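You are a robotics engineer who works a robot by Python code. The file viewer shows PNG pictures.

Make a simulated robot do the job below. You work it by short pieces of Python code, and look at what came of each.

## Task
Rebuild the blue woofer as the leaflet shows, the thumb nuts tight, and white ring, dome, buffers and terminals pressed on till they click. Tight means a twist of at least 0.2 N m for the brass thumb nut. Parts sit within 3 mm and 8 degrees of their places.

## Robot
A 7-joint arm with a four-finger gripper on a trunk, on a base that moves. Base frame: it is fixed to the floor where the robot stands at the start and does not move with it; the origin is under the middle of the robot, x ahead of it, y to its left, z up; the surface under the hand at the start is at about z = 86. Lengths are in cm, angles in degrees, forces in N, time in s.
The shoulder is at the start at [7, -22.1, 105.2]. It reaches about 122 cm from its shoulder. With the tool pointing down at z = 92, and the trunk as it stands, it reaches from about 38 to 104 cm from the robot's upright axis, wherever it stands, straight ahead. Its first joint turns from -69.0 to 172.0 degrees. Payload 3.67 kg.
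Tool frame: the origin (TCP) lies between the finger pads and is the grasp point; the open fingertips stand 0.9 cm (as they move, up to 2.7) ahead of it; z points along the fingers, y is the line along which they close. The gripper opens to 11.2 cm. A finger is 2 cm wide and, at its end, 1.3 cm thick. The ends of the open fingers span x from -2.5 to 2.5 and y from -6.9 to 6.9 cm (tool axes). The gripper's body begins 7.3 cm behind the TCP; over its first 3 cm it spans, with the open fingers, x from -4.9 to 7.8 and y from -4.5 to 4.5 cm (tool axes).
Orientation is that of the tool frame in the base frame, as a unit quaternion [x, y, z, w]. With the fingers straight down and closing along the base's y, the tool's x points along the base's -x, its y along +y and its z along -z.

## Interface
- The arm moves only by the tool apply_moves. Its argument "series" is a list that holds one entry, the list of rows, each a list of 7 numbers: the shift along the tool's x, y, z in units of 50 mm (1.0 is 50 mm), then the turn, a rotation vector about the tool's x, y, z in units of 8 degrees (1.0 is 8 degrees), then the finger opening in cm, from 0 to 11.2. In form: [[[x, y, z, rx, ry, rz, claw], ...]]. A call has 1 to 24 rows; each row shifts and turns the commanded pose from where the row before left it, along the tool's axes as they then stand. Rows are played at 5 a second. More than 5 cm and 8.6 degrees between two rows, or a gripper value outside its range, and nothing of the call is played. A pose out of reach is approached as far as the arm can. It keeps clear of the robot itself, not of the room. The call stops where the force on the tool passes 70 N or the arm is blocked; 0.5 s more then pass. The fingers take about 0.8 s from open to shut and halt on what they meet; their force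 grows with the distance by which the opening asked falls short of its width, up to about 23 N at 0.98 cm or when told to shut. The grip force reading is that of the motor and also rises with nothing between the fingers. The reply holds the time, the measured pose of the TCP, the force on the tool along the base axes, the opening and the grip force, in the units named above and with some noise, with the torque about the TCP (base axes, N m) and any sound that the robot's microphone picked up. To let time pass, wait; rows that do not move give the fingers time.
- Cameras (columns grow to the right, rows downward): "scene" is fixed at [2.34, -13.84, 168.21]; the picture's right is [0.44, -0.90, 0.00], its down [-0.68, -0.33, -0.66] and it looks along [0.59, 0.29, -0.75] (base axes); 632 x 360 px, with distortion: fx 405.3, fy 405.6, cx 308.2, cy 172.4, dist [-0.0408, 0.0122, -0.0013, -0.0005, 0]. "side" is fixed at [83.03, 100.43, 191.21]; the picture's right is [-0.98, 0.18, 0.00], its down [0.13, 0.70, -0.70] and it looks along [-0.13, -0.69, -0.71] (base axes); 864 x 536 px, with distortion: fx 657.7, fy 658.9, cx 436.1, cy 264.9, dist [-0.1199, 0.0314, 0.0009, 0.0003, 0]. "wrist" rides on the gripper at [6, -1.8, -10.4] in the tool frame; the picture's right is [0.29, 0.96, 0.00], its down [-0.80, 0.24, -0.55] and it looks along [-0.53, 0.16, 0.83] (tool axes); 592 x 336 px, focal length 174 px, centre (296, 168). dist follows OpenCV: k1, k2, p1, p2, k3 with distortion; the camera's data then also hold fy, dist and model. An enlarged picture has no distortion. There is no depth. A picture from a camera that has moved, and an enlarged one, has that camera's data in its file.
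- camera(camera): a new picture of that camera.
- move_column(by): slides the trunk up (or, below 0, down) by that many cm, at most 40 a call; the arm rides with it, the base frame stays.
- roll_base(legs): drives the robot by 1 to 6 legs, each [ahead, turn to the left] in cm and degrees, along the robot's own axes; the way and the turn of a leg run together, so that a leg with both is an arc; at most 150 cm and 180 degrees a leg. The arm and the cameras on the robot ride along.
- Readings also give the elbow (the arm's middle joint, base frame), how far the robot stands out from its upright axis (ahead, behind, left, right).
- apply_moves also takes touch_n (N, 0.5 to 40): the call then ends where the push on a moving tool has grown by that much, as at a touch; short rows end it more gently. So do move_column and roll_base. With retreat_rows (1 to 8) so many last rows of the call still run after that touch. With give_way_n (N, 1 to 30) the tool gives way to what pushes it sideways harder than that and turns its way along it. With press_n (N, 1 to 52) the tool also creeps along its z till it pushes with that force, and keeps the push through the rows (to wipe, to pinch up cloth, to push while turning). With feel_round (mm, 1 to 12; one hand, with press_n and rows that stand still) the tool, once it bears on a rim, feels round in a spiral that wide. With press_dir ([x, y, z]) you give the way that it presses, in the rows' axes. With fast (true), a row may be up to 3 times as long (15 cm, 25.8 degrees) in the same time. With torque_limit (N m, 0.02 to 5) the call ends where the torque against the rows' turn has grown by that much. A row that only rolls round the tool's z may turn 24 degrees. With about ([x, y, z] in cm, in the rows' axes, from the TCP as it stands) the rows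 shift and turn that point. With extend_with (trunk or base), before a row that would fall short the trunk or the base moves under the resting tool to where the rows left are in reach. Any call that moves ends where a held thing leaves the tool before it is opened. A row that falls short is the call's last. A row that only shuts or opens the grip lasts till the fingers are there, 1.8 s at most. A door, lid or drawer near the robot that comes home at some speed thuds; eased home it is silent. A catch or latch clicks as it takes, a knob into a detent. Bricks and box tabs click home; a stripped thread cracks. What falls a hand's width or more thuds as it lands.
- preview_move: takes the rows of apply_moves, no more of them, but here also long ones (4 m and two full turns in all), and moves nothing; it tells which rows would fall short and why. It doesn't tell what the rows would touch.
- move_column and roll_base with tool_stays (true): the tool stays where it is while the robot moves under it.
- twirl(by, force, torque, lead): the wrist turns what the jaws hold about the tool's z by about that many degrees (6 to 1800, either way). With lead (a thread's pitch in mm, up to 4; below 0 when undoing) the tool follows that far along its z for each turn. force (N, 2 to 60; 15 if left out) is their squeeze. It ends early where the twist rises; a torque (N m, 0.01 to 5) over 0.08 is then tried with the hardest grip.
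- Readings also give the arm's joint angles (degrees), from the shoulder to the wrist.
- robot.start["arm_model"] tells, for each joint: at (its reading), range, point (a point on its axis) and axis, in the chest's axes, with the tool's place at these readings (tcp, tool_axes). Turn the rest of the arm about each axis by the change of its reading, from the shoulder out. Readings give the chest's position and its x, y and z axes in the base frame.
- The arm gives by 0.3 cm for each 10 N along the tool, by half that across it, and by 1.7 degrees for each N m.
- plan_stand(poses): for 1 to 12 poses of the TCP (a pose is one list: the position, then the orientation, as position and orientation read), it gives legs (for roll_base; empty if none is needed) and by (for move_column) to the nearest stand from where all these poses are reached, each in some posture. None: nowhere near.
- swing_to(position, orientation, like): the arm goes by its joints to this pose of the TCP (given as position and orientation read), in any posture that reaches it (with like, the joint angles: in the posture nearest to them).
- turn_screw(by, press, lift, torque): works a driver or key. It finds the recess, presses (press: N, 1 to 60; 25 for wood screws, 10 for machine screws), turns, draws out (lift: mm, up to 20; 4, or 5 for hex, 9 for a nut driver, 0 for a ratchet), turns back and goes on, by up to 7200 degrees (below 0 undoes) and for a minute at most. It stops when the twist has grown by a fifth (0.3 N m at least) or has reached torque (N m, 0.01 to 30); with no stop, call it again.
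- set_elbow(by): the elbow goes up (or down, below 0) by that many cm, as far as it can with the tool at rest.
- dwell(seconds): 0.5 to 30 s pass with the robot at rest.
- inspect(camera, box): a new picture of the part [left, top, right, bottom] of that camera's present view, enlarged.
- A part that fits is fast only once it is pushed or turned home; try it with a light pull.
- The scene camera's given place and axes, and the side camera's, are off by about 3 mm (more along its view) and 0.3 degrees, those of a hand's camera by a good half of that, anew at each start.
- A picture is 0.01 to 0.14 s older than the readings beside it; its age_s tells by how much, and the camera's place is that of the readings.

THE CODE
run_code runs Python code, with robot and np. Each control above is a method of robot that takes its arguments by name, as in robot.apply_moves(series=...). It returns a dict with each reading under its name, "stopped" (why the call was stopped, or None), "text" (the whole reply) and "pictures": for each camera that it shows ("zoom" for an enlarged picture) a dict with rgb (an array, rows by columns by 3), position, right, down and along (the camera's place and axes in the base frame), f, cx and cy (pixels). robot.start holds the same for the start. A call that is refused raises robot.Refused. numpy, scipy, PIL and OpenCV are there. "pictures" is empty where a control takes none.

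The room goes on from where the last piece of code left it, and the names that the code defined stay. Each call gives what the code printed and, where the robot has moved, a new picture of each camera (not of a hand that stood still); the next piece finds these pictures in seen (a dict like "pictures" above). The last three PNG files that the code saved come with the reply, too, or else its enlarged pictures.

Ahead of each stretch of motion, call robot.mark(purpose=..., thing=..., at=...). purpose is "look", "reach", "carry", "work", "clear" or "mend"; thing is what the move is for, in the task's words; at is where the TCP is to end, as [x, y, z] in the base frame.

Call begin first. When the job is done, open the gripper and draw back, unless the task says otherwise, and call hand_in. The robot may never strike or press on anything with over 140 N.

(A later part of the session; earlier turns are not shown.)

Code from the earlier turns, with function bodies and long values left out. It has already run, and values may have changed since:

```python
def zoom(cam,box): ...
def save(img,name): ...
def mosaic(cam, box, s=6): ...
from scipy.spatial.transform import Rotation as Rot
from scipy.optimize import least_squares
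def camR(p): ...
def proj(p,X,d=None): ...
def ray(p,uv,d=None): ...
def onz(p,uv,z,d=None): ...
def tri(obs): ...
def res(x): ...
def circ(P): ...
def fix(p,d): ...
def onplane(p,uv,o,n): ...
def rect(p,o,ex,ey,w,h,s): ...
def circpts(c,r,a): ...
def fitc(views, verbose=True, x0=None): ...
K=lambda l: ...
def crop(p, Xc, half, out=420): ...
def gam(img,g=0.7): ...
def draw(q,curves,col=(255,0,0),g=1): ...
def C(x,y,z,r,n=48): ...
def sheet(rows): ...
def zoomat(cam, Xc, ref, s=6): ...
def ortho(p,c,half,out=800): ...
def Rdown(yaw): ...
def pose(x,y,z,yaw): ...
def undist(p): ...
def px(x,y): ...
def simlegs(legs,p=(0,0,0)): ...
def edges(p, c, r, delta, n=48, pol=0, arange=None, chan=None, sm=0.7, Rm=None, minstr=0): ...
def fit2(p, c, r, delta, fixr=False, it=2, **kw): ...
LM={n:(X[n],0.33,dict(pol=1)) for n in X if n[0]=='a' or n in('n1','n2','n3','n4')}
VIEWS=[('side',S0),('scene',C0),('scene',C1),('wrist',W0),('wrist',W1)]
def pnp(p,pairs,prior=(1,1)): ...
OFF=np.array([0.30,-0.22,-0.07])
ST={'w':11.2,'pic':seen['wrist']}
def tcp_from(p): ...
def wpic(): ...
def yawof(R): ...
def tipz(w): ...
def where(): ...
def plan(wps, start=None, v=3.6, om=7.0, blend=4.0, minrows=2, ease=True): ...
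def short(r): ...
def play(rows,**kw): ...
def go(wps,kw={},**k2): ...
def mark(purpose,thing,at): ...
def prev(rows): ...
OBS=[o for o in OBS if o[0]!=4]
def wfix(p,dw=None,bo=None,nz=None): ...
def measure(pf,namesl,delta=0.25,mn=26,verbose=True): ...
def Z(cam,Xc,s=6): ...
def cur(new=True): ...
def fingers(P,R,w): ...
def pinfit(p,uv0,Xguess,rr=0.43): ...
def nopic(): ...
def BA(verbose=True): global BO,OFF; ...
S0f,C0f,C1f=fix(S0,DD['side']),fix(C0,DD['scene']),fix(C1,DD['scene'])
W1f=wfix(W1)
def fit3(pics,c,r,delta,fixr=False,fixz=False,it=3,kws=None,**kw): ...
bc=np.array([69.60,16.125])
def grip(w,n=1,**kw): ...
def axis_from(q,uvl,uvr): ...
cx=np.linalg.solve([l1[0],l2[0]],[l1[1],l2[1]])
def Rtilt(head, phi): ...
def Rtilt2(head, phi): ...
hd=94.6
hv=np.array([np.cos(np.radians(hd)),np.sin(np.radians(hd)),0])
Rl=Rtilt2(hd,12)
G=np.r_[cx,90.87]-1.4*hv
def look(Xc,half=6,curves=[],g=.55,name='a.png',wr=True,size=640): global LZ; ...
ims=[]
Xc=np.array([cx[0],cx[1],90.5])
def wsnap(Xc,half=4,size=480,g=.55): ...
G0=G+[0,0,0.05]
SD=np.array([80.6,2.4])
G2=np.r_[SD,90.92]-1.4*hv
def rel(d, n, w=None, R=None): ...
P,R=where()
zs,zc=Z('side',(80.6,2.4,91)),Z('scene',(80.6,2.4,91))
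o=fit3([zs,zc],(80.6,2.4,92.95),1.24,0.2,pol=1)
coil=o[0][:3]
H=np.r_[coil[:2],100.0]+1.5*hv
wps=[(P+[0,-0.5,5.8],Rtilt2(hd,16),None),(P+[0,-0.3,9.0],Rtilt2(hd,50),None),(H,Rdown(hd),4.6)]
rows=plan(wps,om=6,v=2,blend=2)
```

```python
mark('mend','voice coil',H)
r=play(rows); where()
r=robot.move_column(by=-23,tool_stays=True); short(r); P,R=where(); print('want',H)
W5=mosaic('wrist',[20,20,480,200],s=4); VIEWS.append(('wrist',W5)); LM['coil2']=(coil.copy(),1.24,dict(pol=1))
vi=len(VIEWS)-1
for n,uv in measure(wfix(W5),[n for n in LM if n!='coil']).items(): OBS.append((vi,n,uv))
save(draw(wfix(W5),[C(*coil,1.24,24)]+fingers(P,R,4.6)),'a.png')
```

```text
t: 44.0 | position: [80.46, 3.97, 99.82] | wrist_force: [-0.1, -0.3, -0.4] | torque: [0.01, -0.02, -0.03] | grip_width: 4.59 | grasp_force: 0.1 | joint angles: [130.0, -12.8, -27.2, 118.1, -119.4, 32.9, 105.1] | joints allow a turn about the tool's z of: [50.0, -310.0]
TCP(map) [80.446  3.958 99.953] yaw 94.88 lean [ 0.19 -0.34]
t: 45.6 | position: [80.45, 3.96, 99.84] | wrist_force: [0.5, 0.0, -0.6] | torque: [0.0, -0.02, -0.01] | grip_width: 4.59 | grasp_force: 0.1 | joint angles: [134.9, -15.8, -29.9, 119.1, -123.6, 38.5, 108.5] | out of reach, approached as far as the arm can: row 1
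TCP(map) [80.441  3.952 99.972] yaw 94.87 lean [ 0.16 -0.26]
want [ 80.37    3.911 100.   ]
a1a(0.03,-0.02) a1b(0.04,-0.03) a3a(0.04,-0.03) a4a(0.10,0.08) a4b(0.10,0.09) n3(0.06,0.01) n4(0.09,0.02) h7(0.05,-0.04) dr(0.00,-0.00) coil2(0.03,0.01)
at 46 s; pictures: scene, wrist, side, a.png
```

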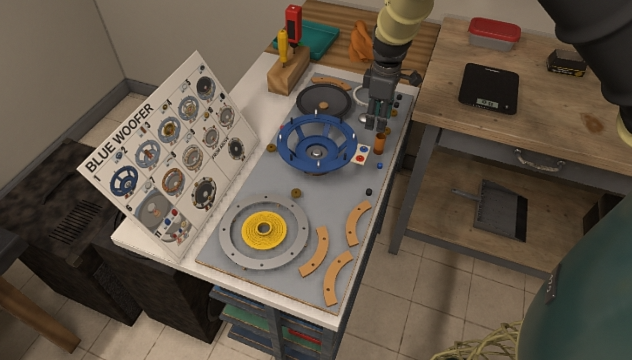

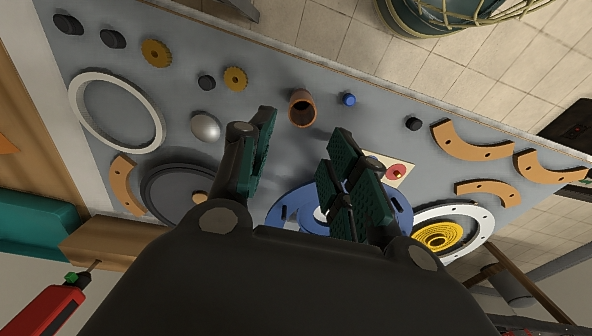

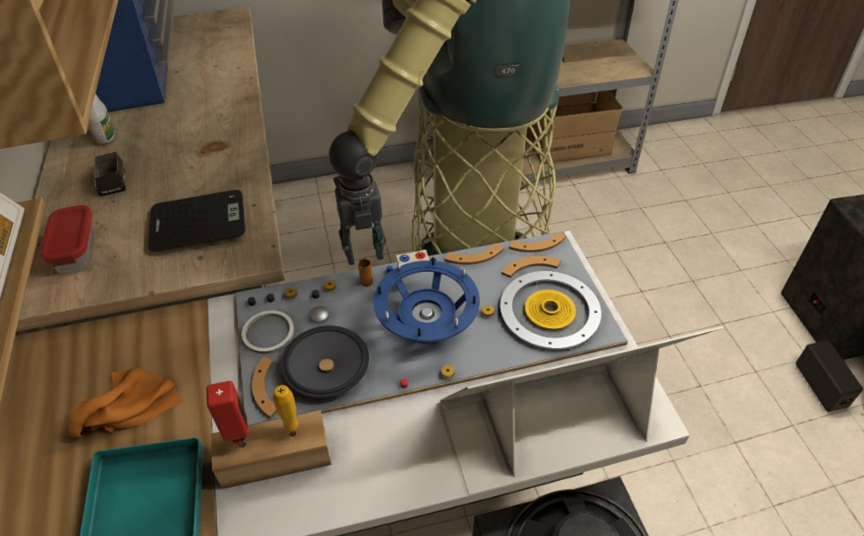

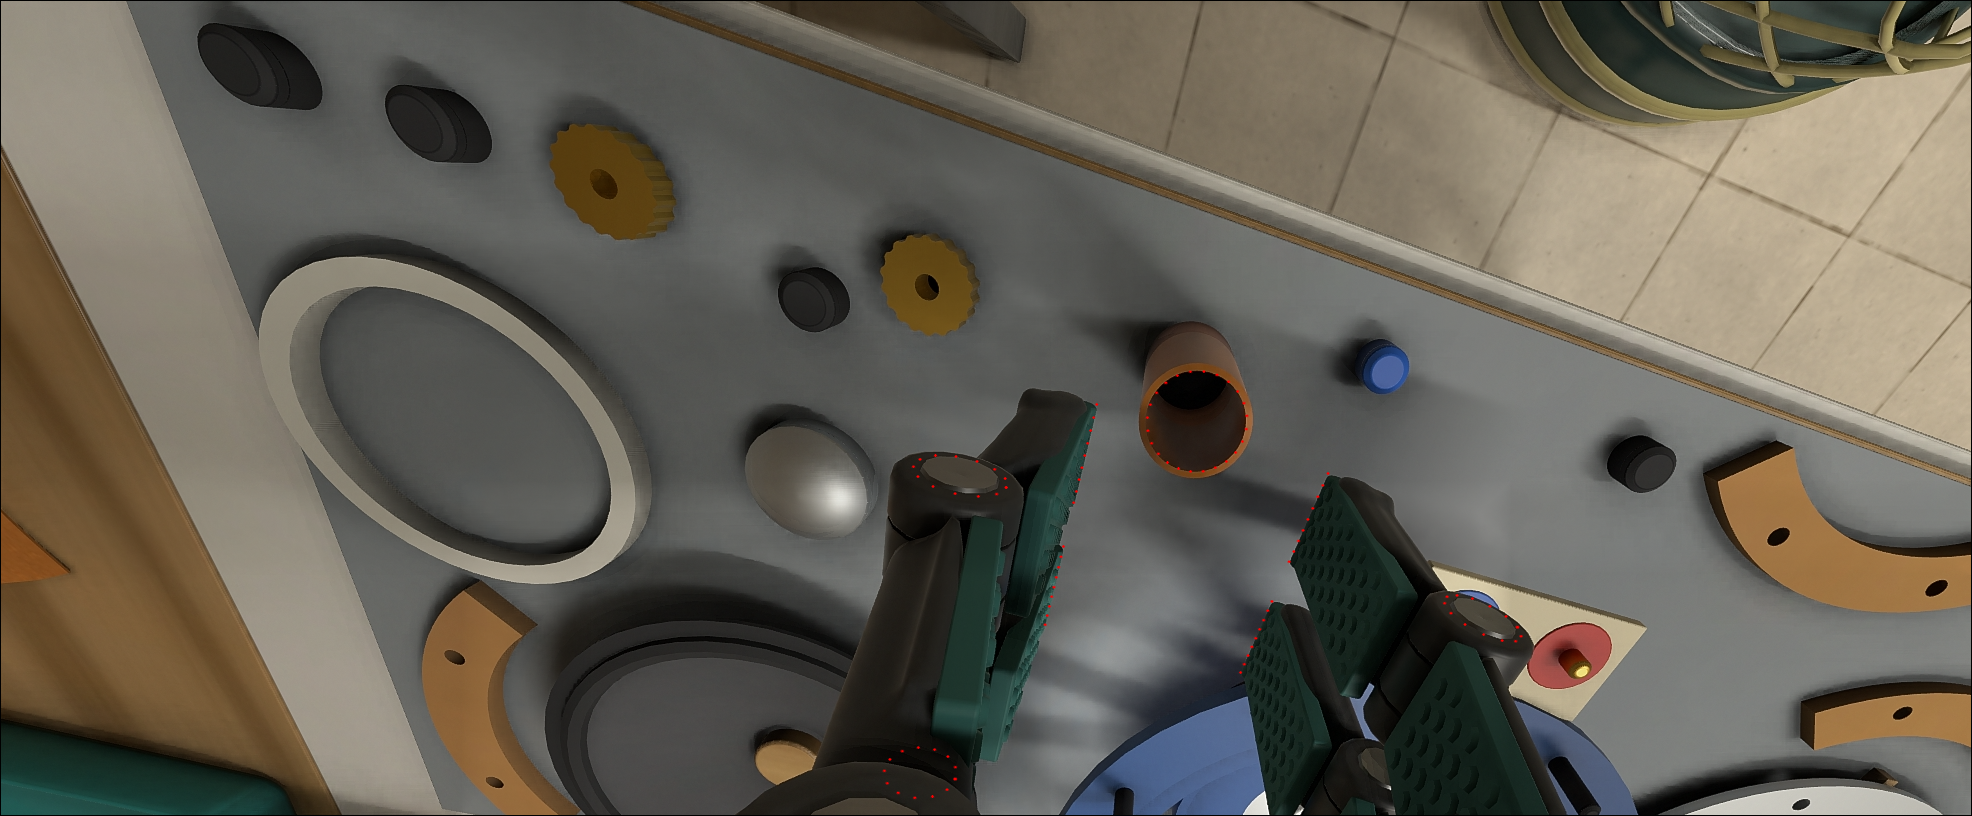

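```python
print(r['text'])
AM=robot.start['arm_model']
def FK(q,ch):
    cp,ca=ch; Rr=np.eye(3); t=np.zeros(3); pts=[]
    for i in range(7):
        a=np.array(AM['axis'][i]); p=np.array(AM['point'][i]); pts.append(Rr@p+t)
        Ri=Rot.from_rotvec(a/np.linalg.norm(a)*np.radians(q[i]-AM['at'][i])).as_matrix()
        t=t+Rr@(p-Ri@p); Rr=Rr@Ri
    A=np.array(ca).T
    return np.array(cp)+A@(Rr@np.array(AM['tcp'])+t), Rot.from_matrix(A@Rr@np.array(AM['tool_axes']).T), np.array(cp)+np.array(pts)@A.T
ch=(r['chest position'],r['chest axes']); q0=np.array(r['joint angles'])
p,Rr,pp=FK(q0,ch); print(p,yawof(Rr),pp[3])
LIM=np.array(AM['range'])
def IK(P,R,ch,like,wt=None):
    wt=np.ones(7)*0.002 if wt is None else wt
    def rs(q):
        p,Rr,_=FK(q,ch); return np.r_[p-P,np.degrees((Rr*R.inv()).as_rotvec()),(q-like)*wt]
    s=least_squares(rs,np.clip(like,LIM[:,0]+1,LIM[:,1]-1),bounds=(LIM[:,0],LIM[:,1])); return s.x,np.abs(s.fun[:6]).max()
for like in ([135,15,0,115,-20,-25,10],[135,25,10,115,-40,-30,30],[135,5,-15,115,10,-25,-20]):
    q1,e=IK(H-OFF+[0,0,2],Rdown(hd),ch,np.array(like,float)); print(q1,e)
    print(np.array([FK(q0+(q1-q0)*s,ch)[0]+FK(q0+(q1-q0)*s,ch)[1].apply([0,0,2.7]) for s in np.linspace(0,1,7)]).T)
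```

```text
t: 45.6
position: [80.45, 3.96, 99.84]
orientation: [0.736, -0.677, 0.001, 0.001]
wrist_force: [0.5, 0.0, -0.6]
torque: [0.0, -0.02, -0.01]
grip_width: 4.59
grasp_force: 0.1
joint angles: [134.9, -15.8, -29.9, 119.1, -123.6, 38.5, 108.5]
elbow: [52.55, -10.89, 158.65]
out of reach, approached as far as the arm can: row 1
trunk travel left (down, up): [-69.6, 14.4]
robot x, y, heading: [39.21, -55.33, 85.7]
stands out: [68.7, 28.0, 30.0, 43.2]
chest position: [39.64, -55.13, 124.99]
chest axes: [[0.0773, 0.997, -0.0002], [-0.997, 0.0773, 0.0002], [0.0003, 0.0002, 1.0]]
[80.528  4.05  99.926] 94.80753084239902 [ 52.818 -10.992 158.423]
[147.756  18.3    -5.137 119.377 -26.902 -28.623   0.582] 7.071050397655654e-05
[[80.529 81.876 84.227 86.446 87.148 85.245 80.419]
 [ 4.041  9.395 12.414 12.756 10.821  7.543  4.02 ]
 [97.226 97.292 98.137 98.762 98.776 98.594 99.305]]
[148.078  29.196   2.055 119.378 -47.721 -35.793  18.089] 9.55143669472136e-05
[[80.529 81.826 83.682 85.319 85.737 84.157 80.419]
 [ 4.041  8.705 11.486 12.041 10.568  7.658  4.02 ]
 [97.226 96.478 96.648 96.994 97.242 97.734 99.305]]
[145.798   6.246 -12.925 119.375   4.959 -26.058 -27.66 ] 5.425942566539277e-05
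[[ 80.529  82.222  85.527  88.621  89.491  86.78   80.419]
 [  4.041  10.436  13.625  13.287  10.366   6.642   4.02 ]
 [ 97.226  98.066  99.694 100.644 100.353  99.413  99.305]]
at 46 s; pictures: none, as the robot has not moved
```

```python
H2=H+[0,0,2.5]
mark('mend','voice coil',H2)
play(rel([0,0,3],2))
r=robot.swing_to(position=[float(x) for x in H2-OFF],orientation=[float(x) for x in Rdown(hd).as_quat()],like=[147,14,-8,119,-17,-28,-8]); short(r)
r=robot.move_column(by=-14,tool_stays=True); print(r['text']); P,R=where()
```

```text
t: 46.6 | position: [80.48, 4.06, 102.86] | wrist_force: [-0.3, 0.5, 0.1] | torque: [0.04, -0.01, -0.01] | grip_width: 4.59 | grasp_force: 0.0 | joint angles: [139.5, -13.3, -27.8, 119.1, -131.9, 37.8, 114.8] | joints allow a turn about the tool's z of: [10.0, -310.0]
t: 50.8 | position: [80.45, 4.1, 102.39] | wrist_force: [-0.1, -0.3, 0.2] | torque: [0.03, -0.01, -0.02] | grip_width: 4.59 | grasp_force: 0.0 | joint angles: [147.9, 14.1, -7.8, 119.3, -16.8, -27.7, -8.2]
t: 53.4
position: [80.41, 4.05, 102.44]
orientation: [0.734, -0.679, 0.0, 0.0]
wrist_force: [0.2, 0.6, 1.0]
torque: [-0.01, -0.01, -0.01]
grip_width: 4.59
grasp_force: 0.1
joint angles: [161.0, 13.4, -7.6, 117.1, -15.0, -42.9, -9.6]
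elbow: [76.17, -31.08, 157.48]
trunk travel left (down, up): [-55.6, 28.4]
robot x, y, heading: [39.21, -55.33, 85.7]
stands out: [67.7, 28.0, 30.0, 42.2]
chest position: [39.53, -55.16, 111.0]
chest axes: [[0.0773, 0.997, -0.0001], [-0.997, 0.0773, 0.0003], [0.0003, 0.0001, 1.0]]
TCP(map) [ 80.262   3.897 102.686] yaw 94.50 lean [ 0.12 -0.04]
at 53 s; pictures: scene, wrist, side
```

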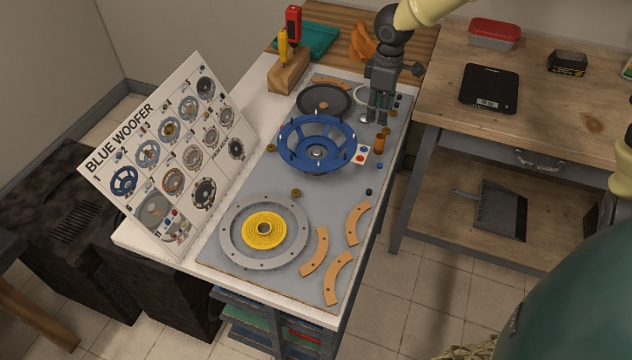

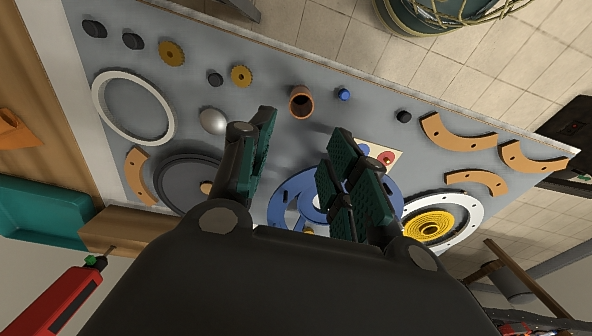

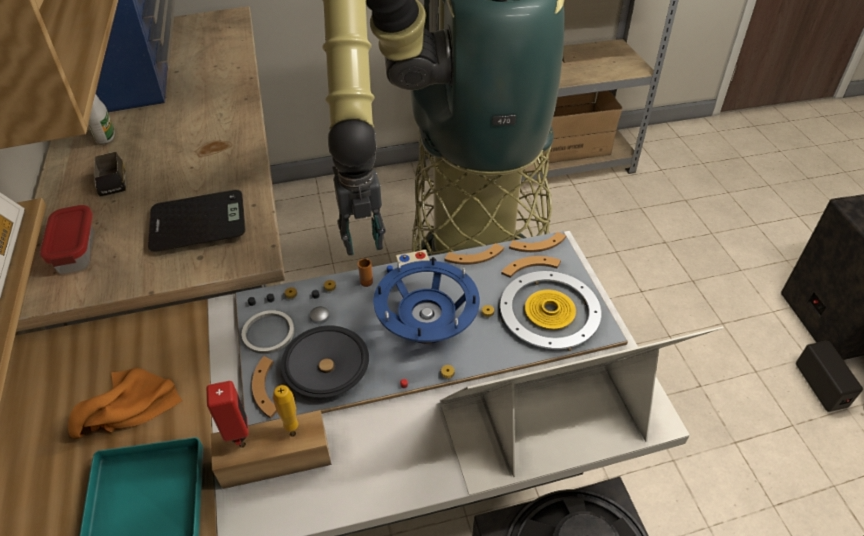

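```python
CMD=[H2.copy(),Rdown(hd)]
def gc(wps,kw={},**k2):
    # plan from my record of the commanded pose
    rows=plan(wps,start=tuple(CMD),**k2); r=play(rows,**kw)
    if r['stopped'] or 'stopped' in r['text'] or 'out of reach' in r['text']:
        P,R=cur(); CMD[0]=P
    else:
        for p,R,w in wps:
            if p is not None: CMD[0]=np.array(p,float)
            if R is not None: CMD[1]=Rdown(R) if np.isscalar(R) else R
    return r
g=np.r_[H2[:2],93.75]
mark('reach','voice coil',g)
gc([(g,None,4.59)],v=2); P,R=where()
look(coil-[0,0,1],4,[C(*coil,1.24,24)]+fingers(P,R,4.6))
print(fit3([LZ['side'],LZ['wrist']],coil,1.24,0.2,pol=1), fit2(LZ['wrist'],coil,1.24,0.2,pol=1),'in tool',R.inv().apply(coil-P))
```

```text
t: 55.0 | position: [80.5, 4.01, 93.9] | wrist_force: [-0.1, 0.4, 0.0] | torque: [-0.01, 0.02, 0.04] | grip_width: 4.59 | grasp_force: 0.1 | joint angles: [153.2, 13.8, -8.1, 119.2, -16.0, -33.1, -8.9] | joints allow a turn about the tool's z of: [150.0, -200.0]
TCP(map) [80.382  3.859 93.769] yaw 94.51 lean [ 0.18 -0.08]
(array([80.478,  2.422, 92.983,  1.236]), 0.006, 80) (array([80.469,  2.423, 92.981]), np.float64(1.235605204785762), 0.0012709327195088438, 39) in tool [1.446 0.008 0.79 ]
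at 55 s; pictures: scene, wrist, side, a.png
```

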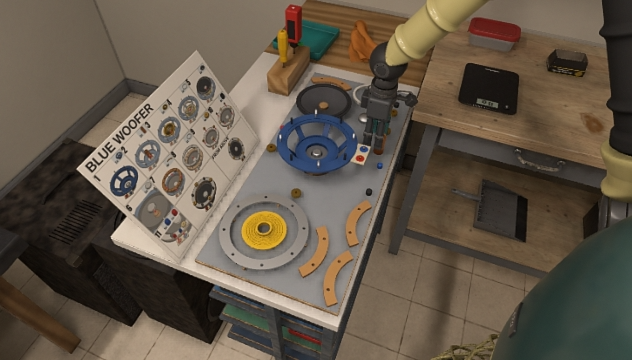

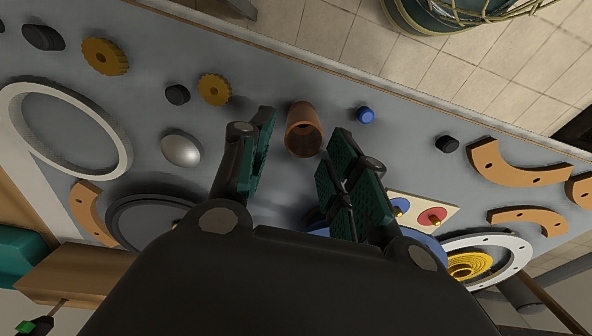

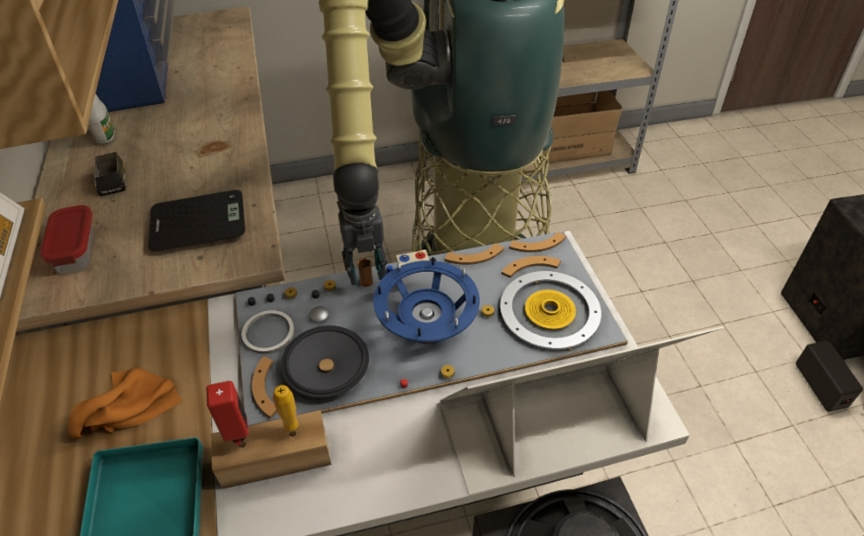

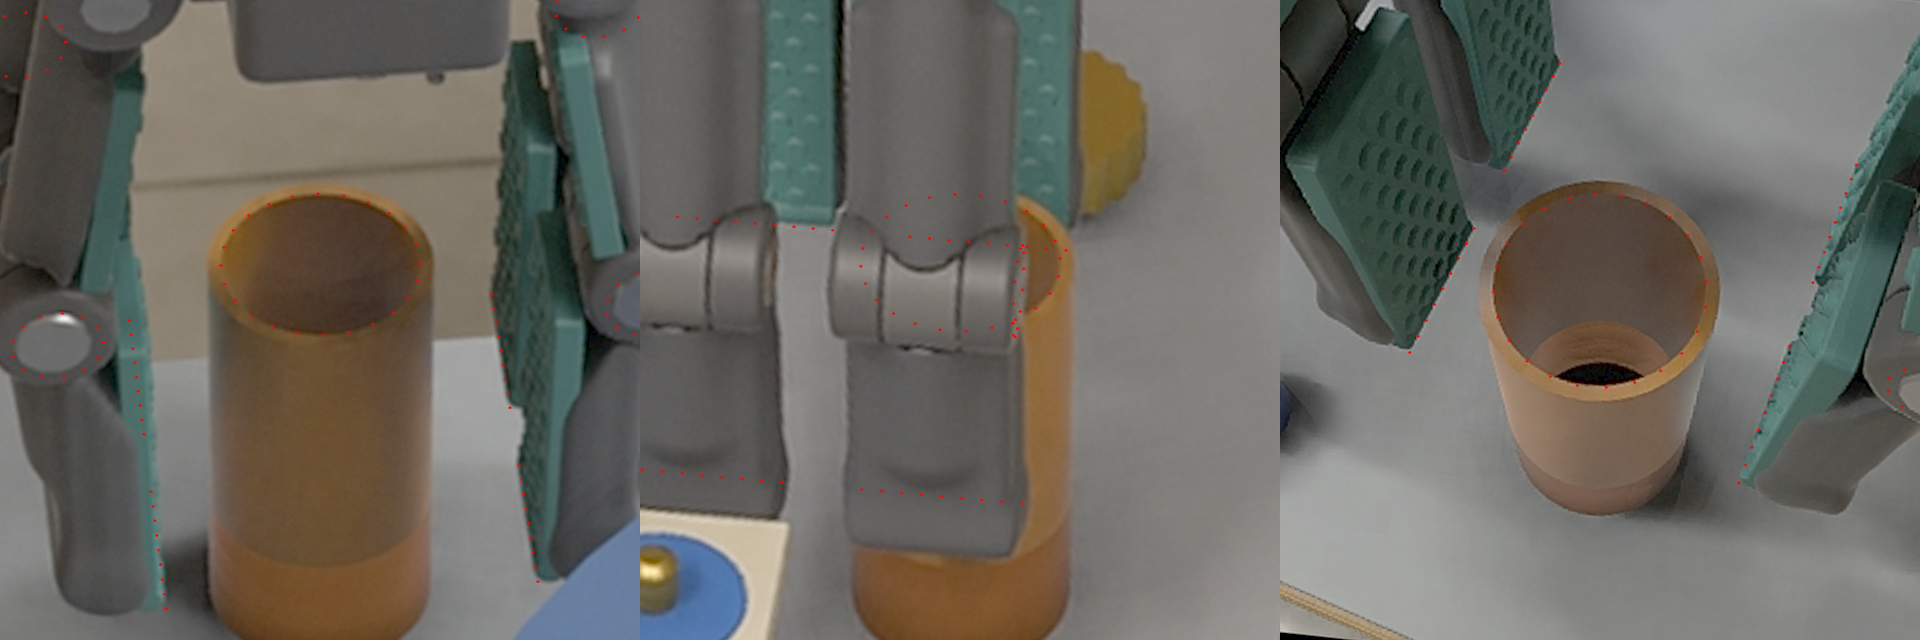

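```python
def shut(ws): return play([[0,0,0,0,0,0,float(w)] for w in ws])
r=shut([3.8,3.2,2.8,2.35])
assert 2.65<r['grip_width']<2.9 and r['grasp_force']>4
off_t=np.array([1.45,0,0])
T=np.r_[bc,0]-CMD[1].apply(off_t)
# coil foot is 6.5 below the TCP; pole top 90.9
mark('carry','voice coil',T+[0,0,98.1])
gc([(CMD[0]+[0,0,12],None,None),(T+[0,0,105.7],None,None),(T+[0,0,98.1],None,None)],v=3,blend=2.5); P,R=where()
cc=P+R.apply([1.45,0,0.79]); look(cc-[0,0,4],5,[C(*cc,1.24,24),C(*(cc-[0,0,5.75]),1.4,24),C(*bc,90.18,1.538,24)])
print(fit3([LZ['side'],LZ['wrist']],cc,1.237,0.2,pol=1,fixr=True), cc, bc)
```

```text
t: 56.6 | position: [80.54, 4.02, 93.92] | wrist_force: [0.5, -1.4, -0.3] | mean force: [0.07, 0.17, 0.21] | torque: [0.0, 0.03, 0.0] | grip_width: 2.83 | grasp_force: 10.3 | joint angles: [153.2, 13.9, -8.1, 119.1, -16.0, -33.1, -9.0] | joints allow a turn about the tool's z of: [150.0, -200.0]
t: 60.0 | position: [69.61, 17.79, 97.95] | wrist_force: [-0.5, 0.1, 0.3] | torque: [0.0, 0.0, 0.0] | grip_width: 2.83 | grasp_force: 9.9 | joint angles: [146.2, 5.2, 2.3, 102.1, -8.1, -44.5, -4.1] | joints allow a turn about the tool's z of: [100.0, -210.0]
TCP(map) [69.404 17.674 98.13 ] yaw 94.49 lean [0.15 0.02]
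(array([69.553, 16.272, 97.362,  1.237]), 0.019, 34) [69.519 16.229 97.34 ] [69.6   16.125]
at 60 s; pictures: scene, wrist, side, a.png
```

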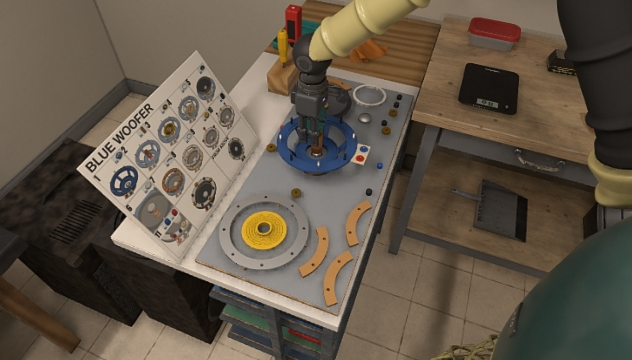

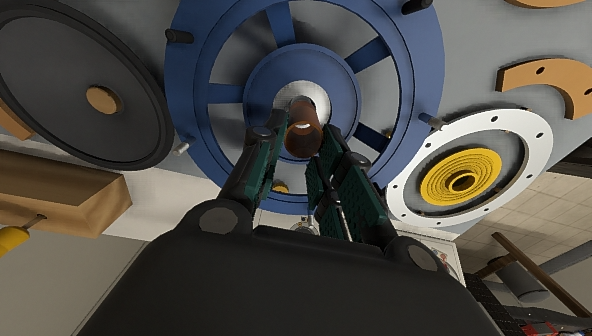

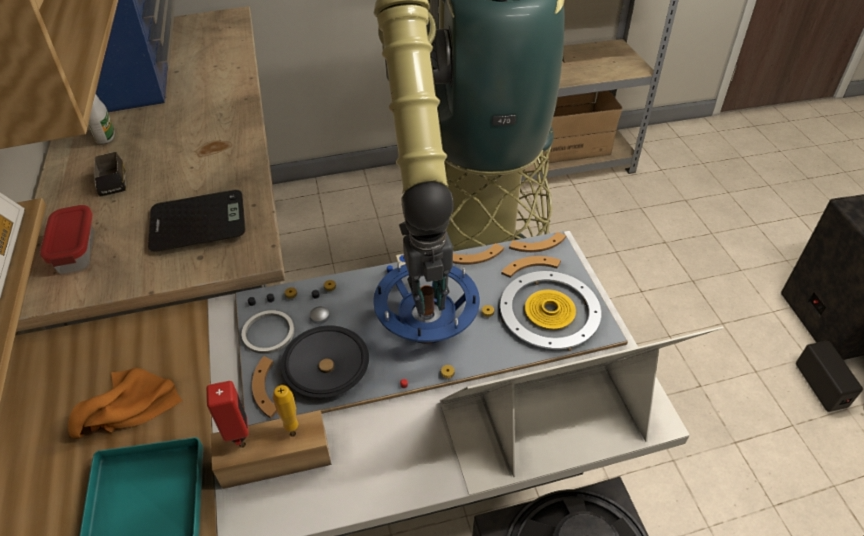

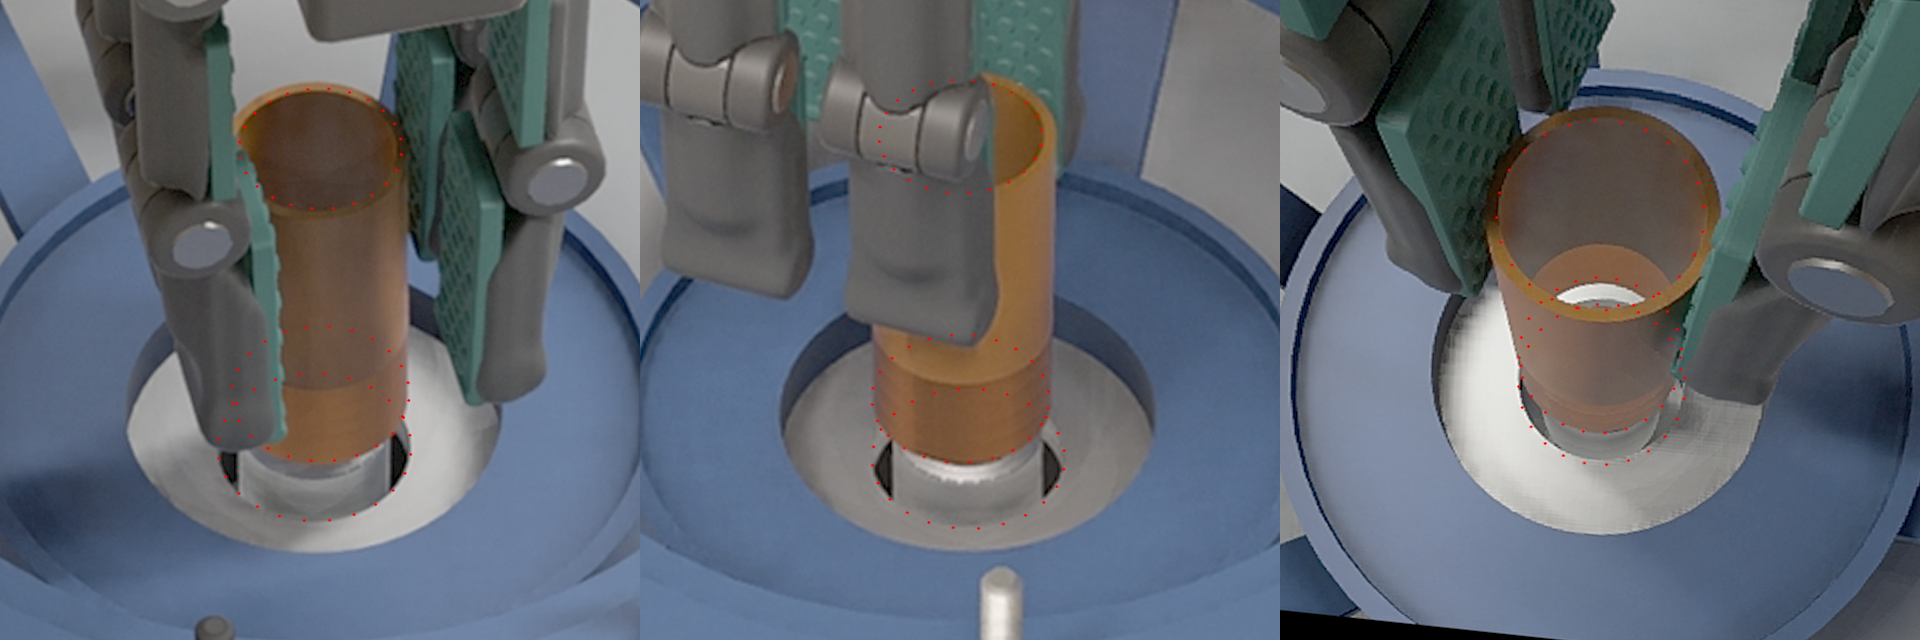

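```python
T2=CMD[0]+[0.07,-0.11,0]
mark('carry','voice coil',T2-[0,0,3.3])
gc([(T2-[0,0,0.3],None,None),(T2-[0,0,4.1],None,None)],kw=dict(touch_n=3),v=0.4,blend=0.1,ease=False); P,R=where()
cc=P+R.apply([1.45,0,0.79]); look(cc-[0,0,2],5,[C(*cc,1.24,24),C(*bc,90.18,1.538,24)]); print(cc)
```

```text
t: 62.4 | position: [69.65, 17.47, 95.44] | wrist_force: [-2.1, 0.1, 1.2] | torque: [0.02, 0.16, -0.04] | grip_width: 2.83 | grasp_force: 10.3 | joint angles: [144.5, 5.4, 2.1, 102.9, -8.2, -41.9, -4.1] | joints allow a turn about the tool's z of: [100.0, -210.0] | stopped in row 9: the force on the tool changed by as much as was asked; the commanded pose now lies on the row's line, as far along as the tool got
TCP(map) [69.557 17.477 95.4  ] yaw 94.45 lean [-0.08  0.03]
[69.669 16.032 94.609]
at 62 s; pictures: scene, wrist, side, a.png
```

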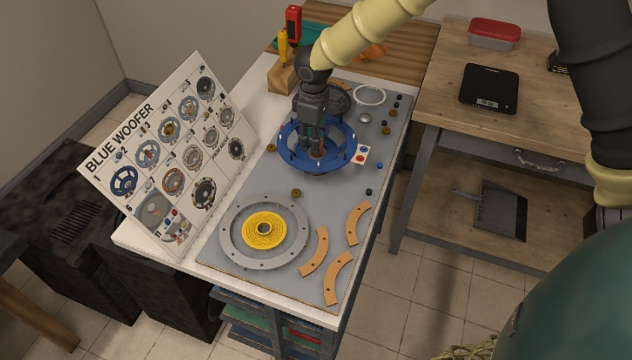

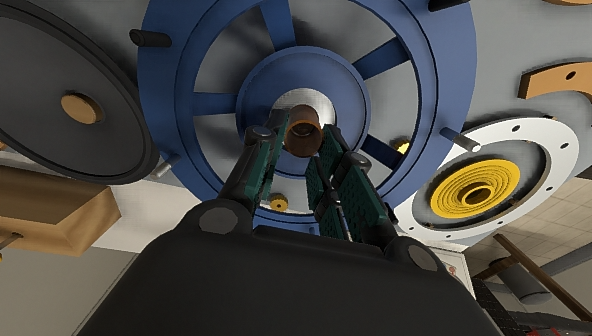

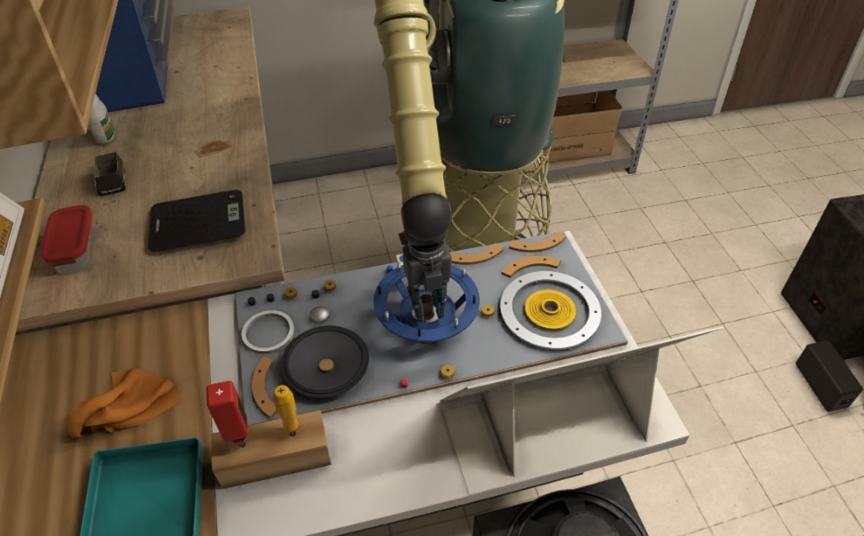

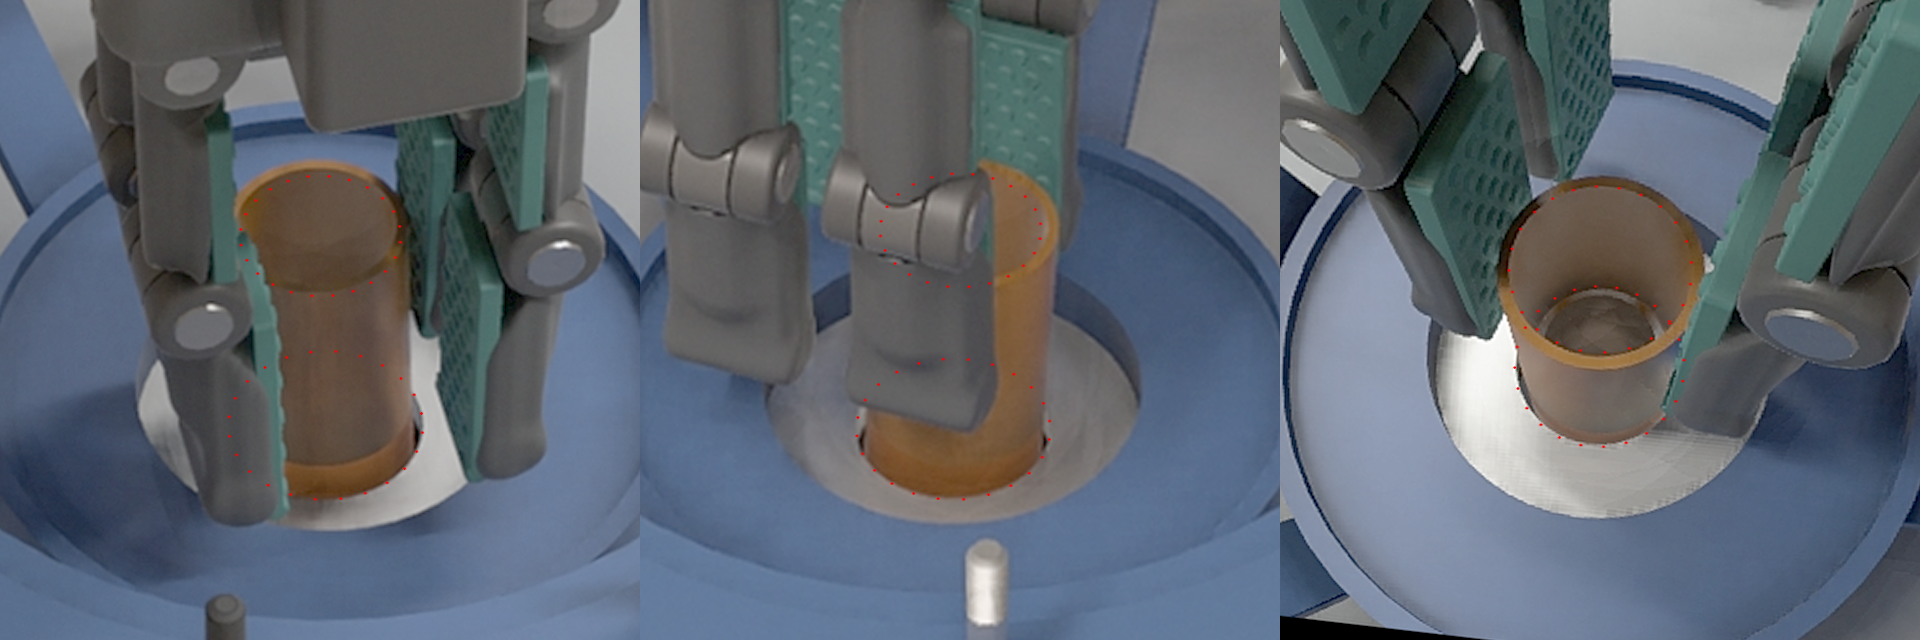

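```python
rows=rel([-0.08,0.08,-0.05],1)+rel([0,0,-1.2],6)
r=play(rows,touch_n=4); P,R=where(); print(P+R.apply([1.45,0,0.79]))
```

```text
t: 64.4 | position: [69.57, 17.81, 94.3] | wrist_force: [0.0, -1.4, 1.5] | torque: [-0.05, 0.03, 0.01] | grip_width: 2.76 | grasp_force: 10.0 | joint angles: [143.5, 5.1, 2.1, 102.6, -8.3, -41.2, -4.0] | joints allow a turn about the tool's z of: [100.0, -210.0] | stopped in row 7: the force on the tool changed by as much as was asked; the commanded pose now lies on the row's line, as far along as the tool got
TCP(map) [69.425 17.688 94.538] yaw 94.50 lean [ 0.1  -0.13]
[69.541 16.241 93.751]
at 64 s; pictures: scene, wrist, side
```

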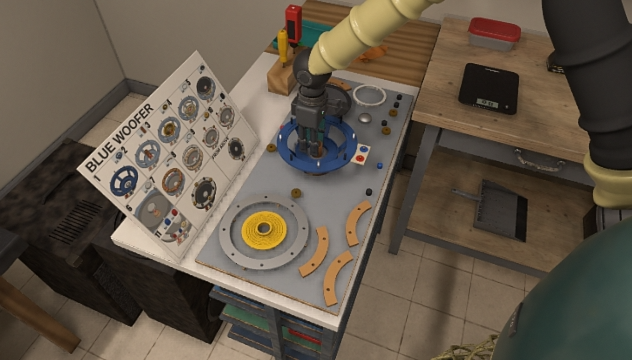

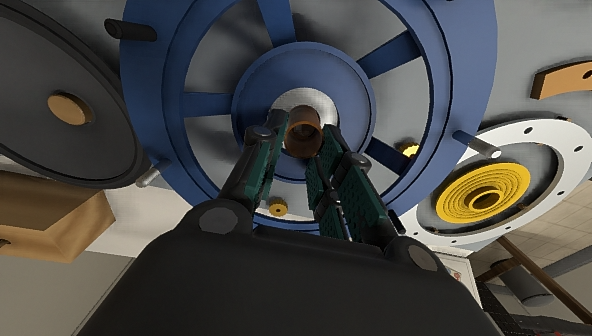

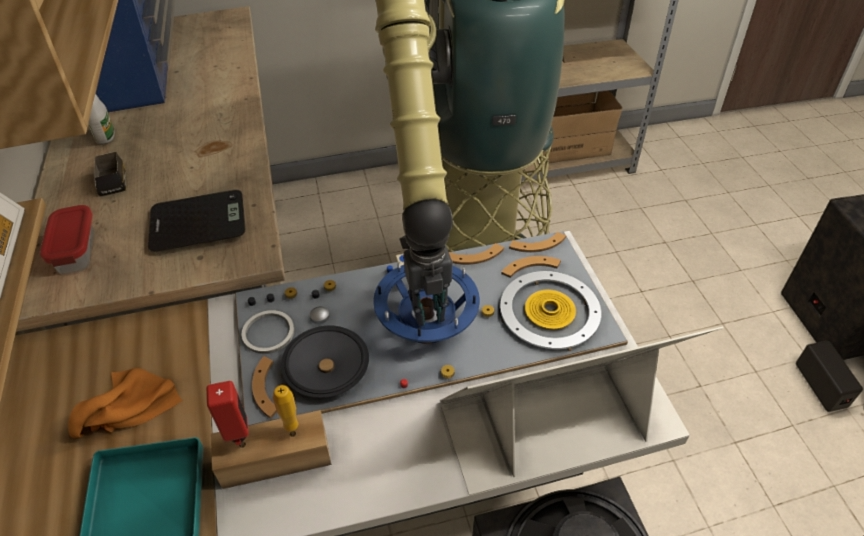

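```python
def truth(names=None,verbose=True,s=3,box=[100,0,500,220]):
    Wm=mosaic('wrist',box,s=s); pf=wfix(Wm)
    m=measure(pf,[n for n in LM if not n.startswith('coil')] if names is None else names,verbose=verbose)
    return Wm,pf,m
cc=P+R.apply([1.45,0,0.79])
pw=Z('wrist',cc,4); print('coil top by wrist, held',fit3([pw],cc,1.237,0.2,pol=0,fixr=True))
print('seat by wrist',fit3([wfix(zoom('wrist',[148,0,444,168]))],np.r_[bc,91.56],5.68,0.25,n=90,fixr=True))
mark('clear','voice coil',P)
shut([3.2,4.0]); P,R=where()
look(cc-[0,0,1],4,[C(*cc,1.24,24)])
print(fit3([LZ['side'],LZ['scene']],cc,1.237,0.2,pol=1,fixr=True),fit3([LZ['wrist']],cc,1.237,0.2,pol=0,fixr=True))
```

```text
coil top by wrist, held (array([69.55 , 16.24 , 93.867,  1.237]), 0.002, 41)
seat by wrist (array([69.532, 16.215, 91.592,  5.68 ]), 0.003, 58)
t: 65.6 | position: [69.48, 17.72, 94.53] | wrist_force: [0.8, -0.1, -0.3] | mean force: [0.03, -0.16, 0.45] | torque: [-0.01, 0.04, 0.0] | grip_width: 3.96 | grasp_force: 0.0 | joint angles: [143.4, 5.2, 2.1, 102.5, -8.3, -41.3, -4.1] | joints allow a turn about the tool's z of: [100.0, -210.0]
TCP(map) [69.526 17.672 94.44 ] yaw 94.45 lean [-0.03 -0.06]
(array([69.627, 16.182, 93.777,  1.237]), 0.005, 51) (array([69.721, 15.937, 94.624,  1.237]), 0.015, 28)
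at 66 s; pictures: scene, wrist, side, a.png
```

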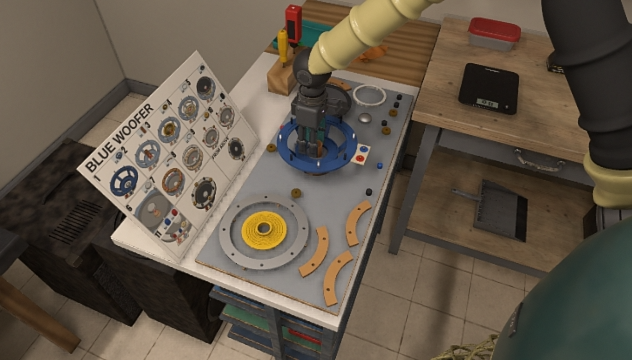

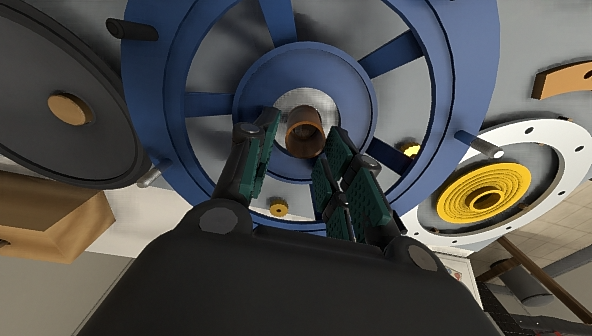

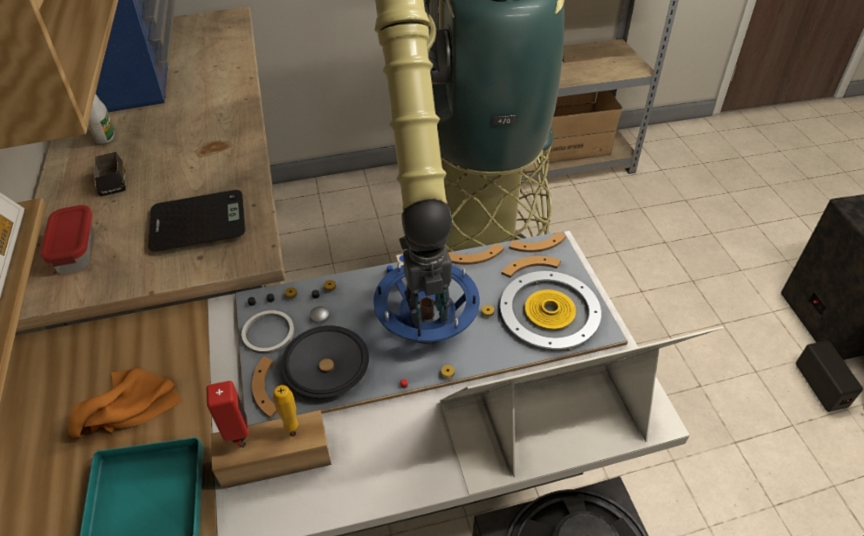

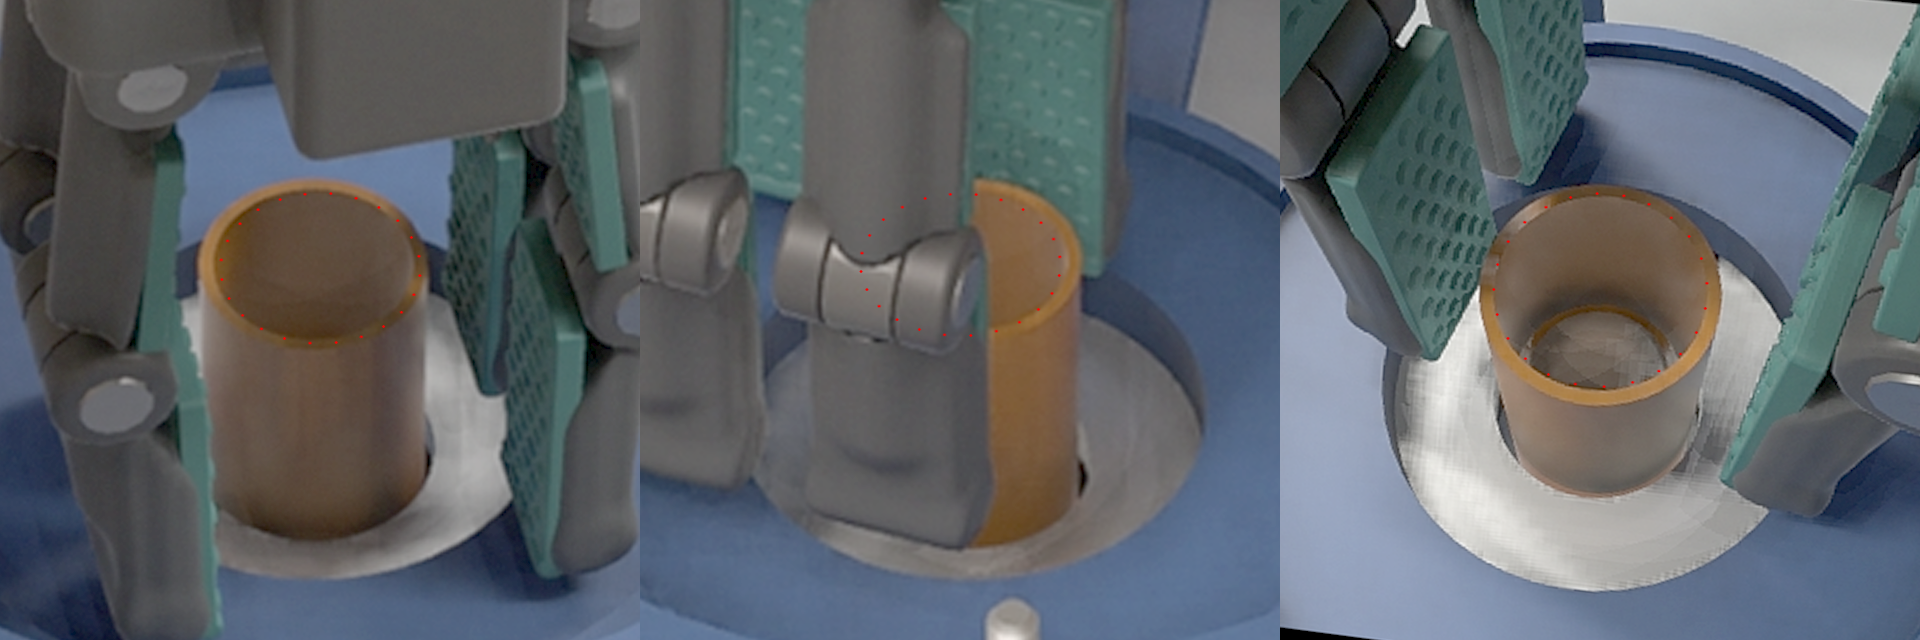

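```python
pics=[S0f,C1f,W1f]
hub=fit3(pics,(44.05,17.65,88.93),1.5,0.15,pol=1,n=60); print('hub inner',hub)
print('hub outer',fit3(pics,hub[0][:3],1.9,0.1,n=60))
print('disc',fit3(pics,(44.05,17.65,88.13),5.23,0.15,n=90,pol=-1,chan=[1,1,-2]))
hub=hub[0][:3]
CMD[0]=np.array([69.5,17.62,94.5])
g=np.r_[hub[:2],92.6]
mark('reach','spider',g)
gc([(CMD[0]+[0,0,8.5],None,4.0),((52,17.6,103),None,5.2),(g+[0,0,5],None,5.2),(g,None,5.2)],v=3.4,blend=3); P,R=where()
look(hub,4,[C(*hub,1.5,24)]+fingers(P,R,5.2))
o=fit3([LZ['wrist']],hub,1.5,0.2,pol=1,fixr=True,fixz=True); print(o,'in tool',R.inv().apply(o[0][:3]-P))
```

```text
hub inner (array([43.984, 17.611, 88.959,  1.488]), 0.006, 155)
hub outer (array([43.986, 17.618, 88.959,  1.896]), 0.013, 148)
disc (array([43.985, 17.615, 88.146,  5.233]), 0.012, 233)
t: 68.8 | position: [44.0, 17.67, 92.57] | wrist_force: [0.0, 0.0, -0.3] | torque: [-0.01, -0.02, -0.02] | grip_width: 5.16 | grasp_force: 0.1 | joint angles: [142.4, -12.8, 14.8, 99.9, 1.1, -40.6, 9.6] | joints allow a turn about the tool's z of: [10.0, -230.0]
TCP(map) [43.944 17.674 92.564] yaw 94.65 lean [0.07 0.04]
(array([43.872, 17.657, 88.959,  1.481]), 0.001, 48) in tool [0.013 0.077 3.604]
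at 69 s; pictures: scene, wrist, side, a.png
```

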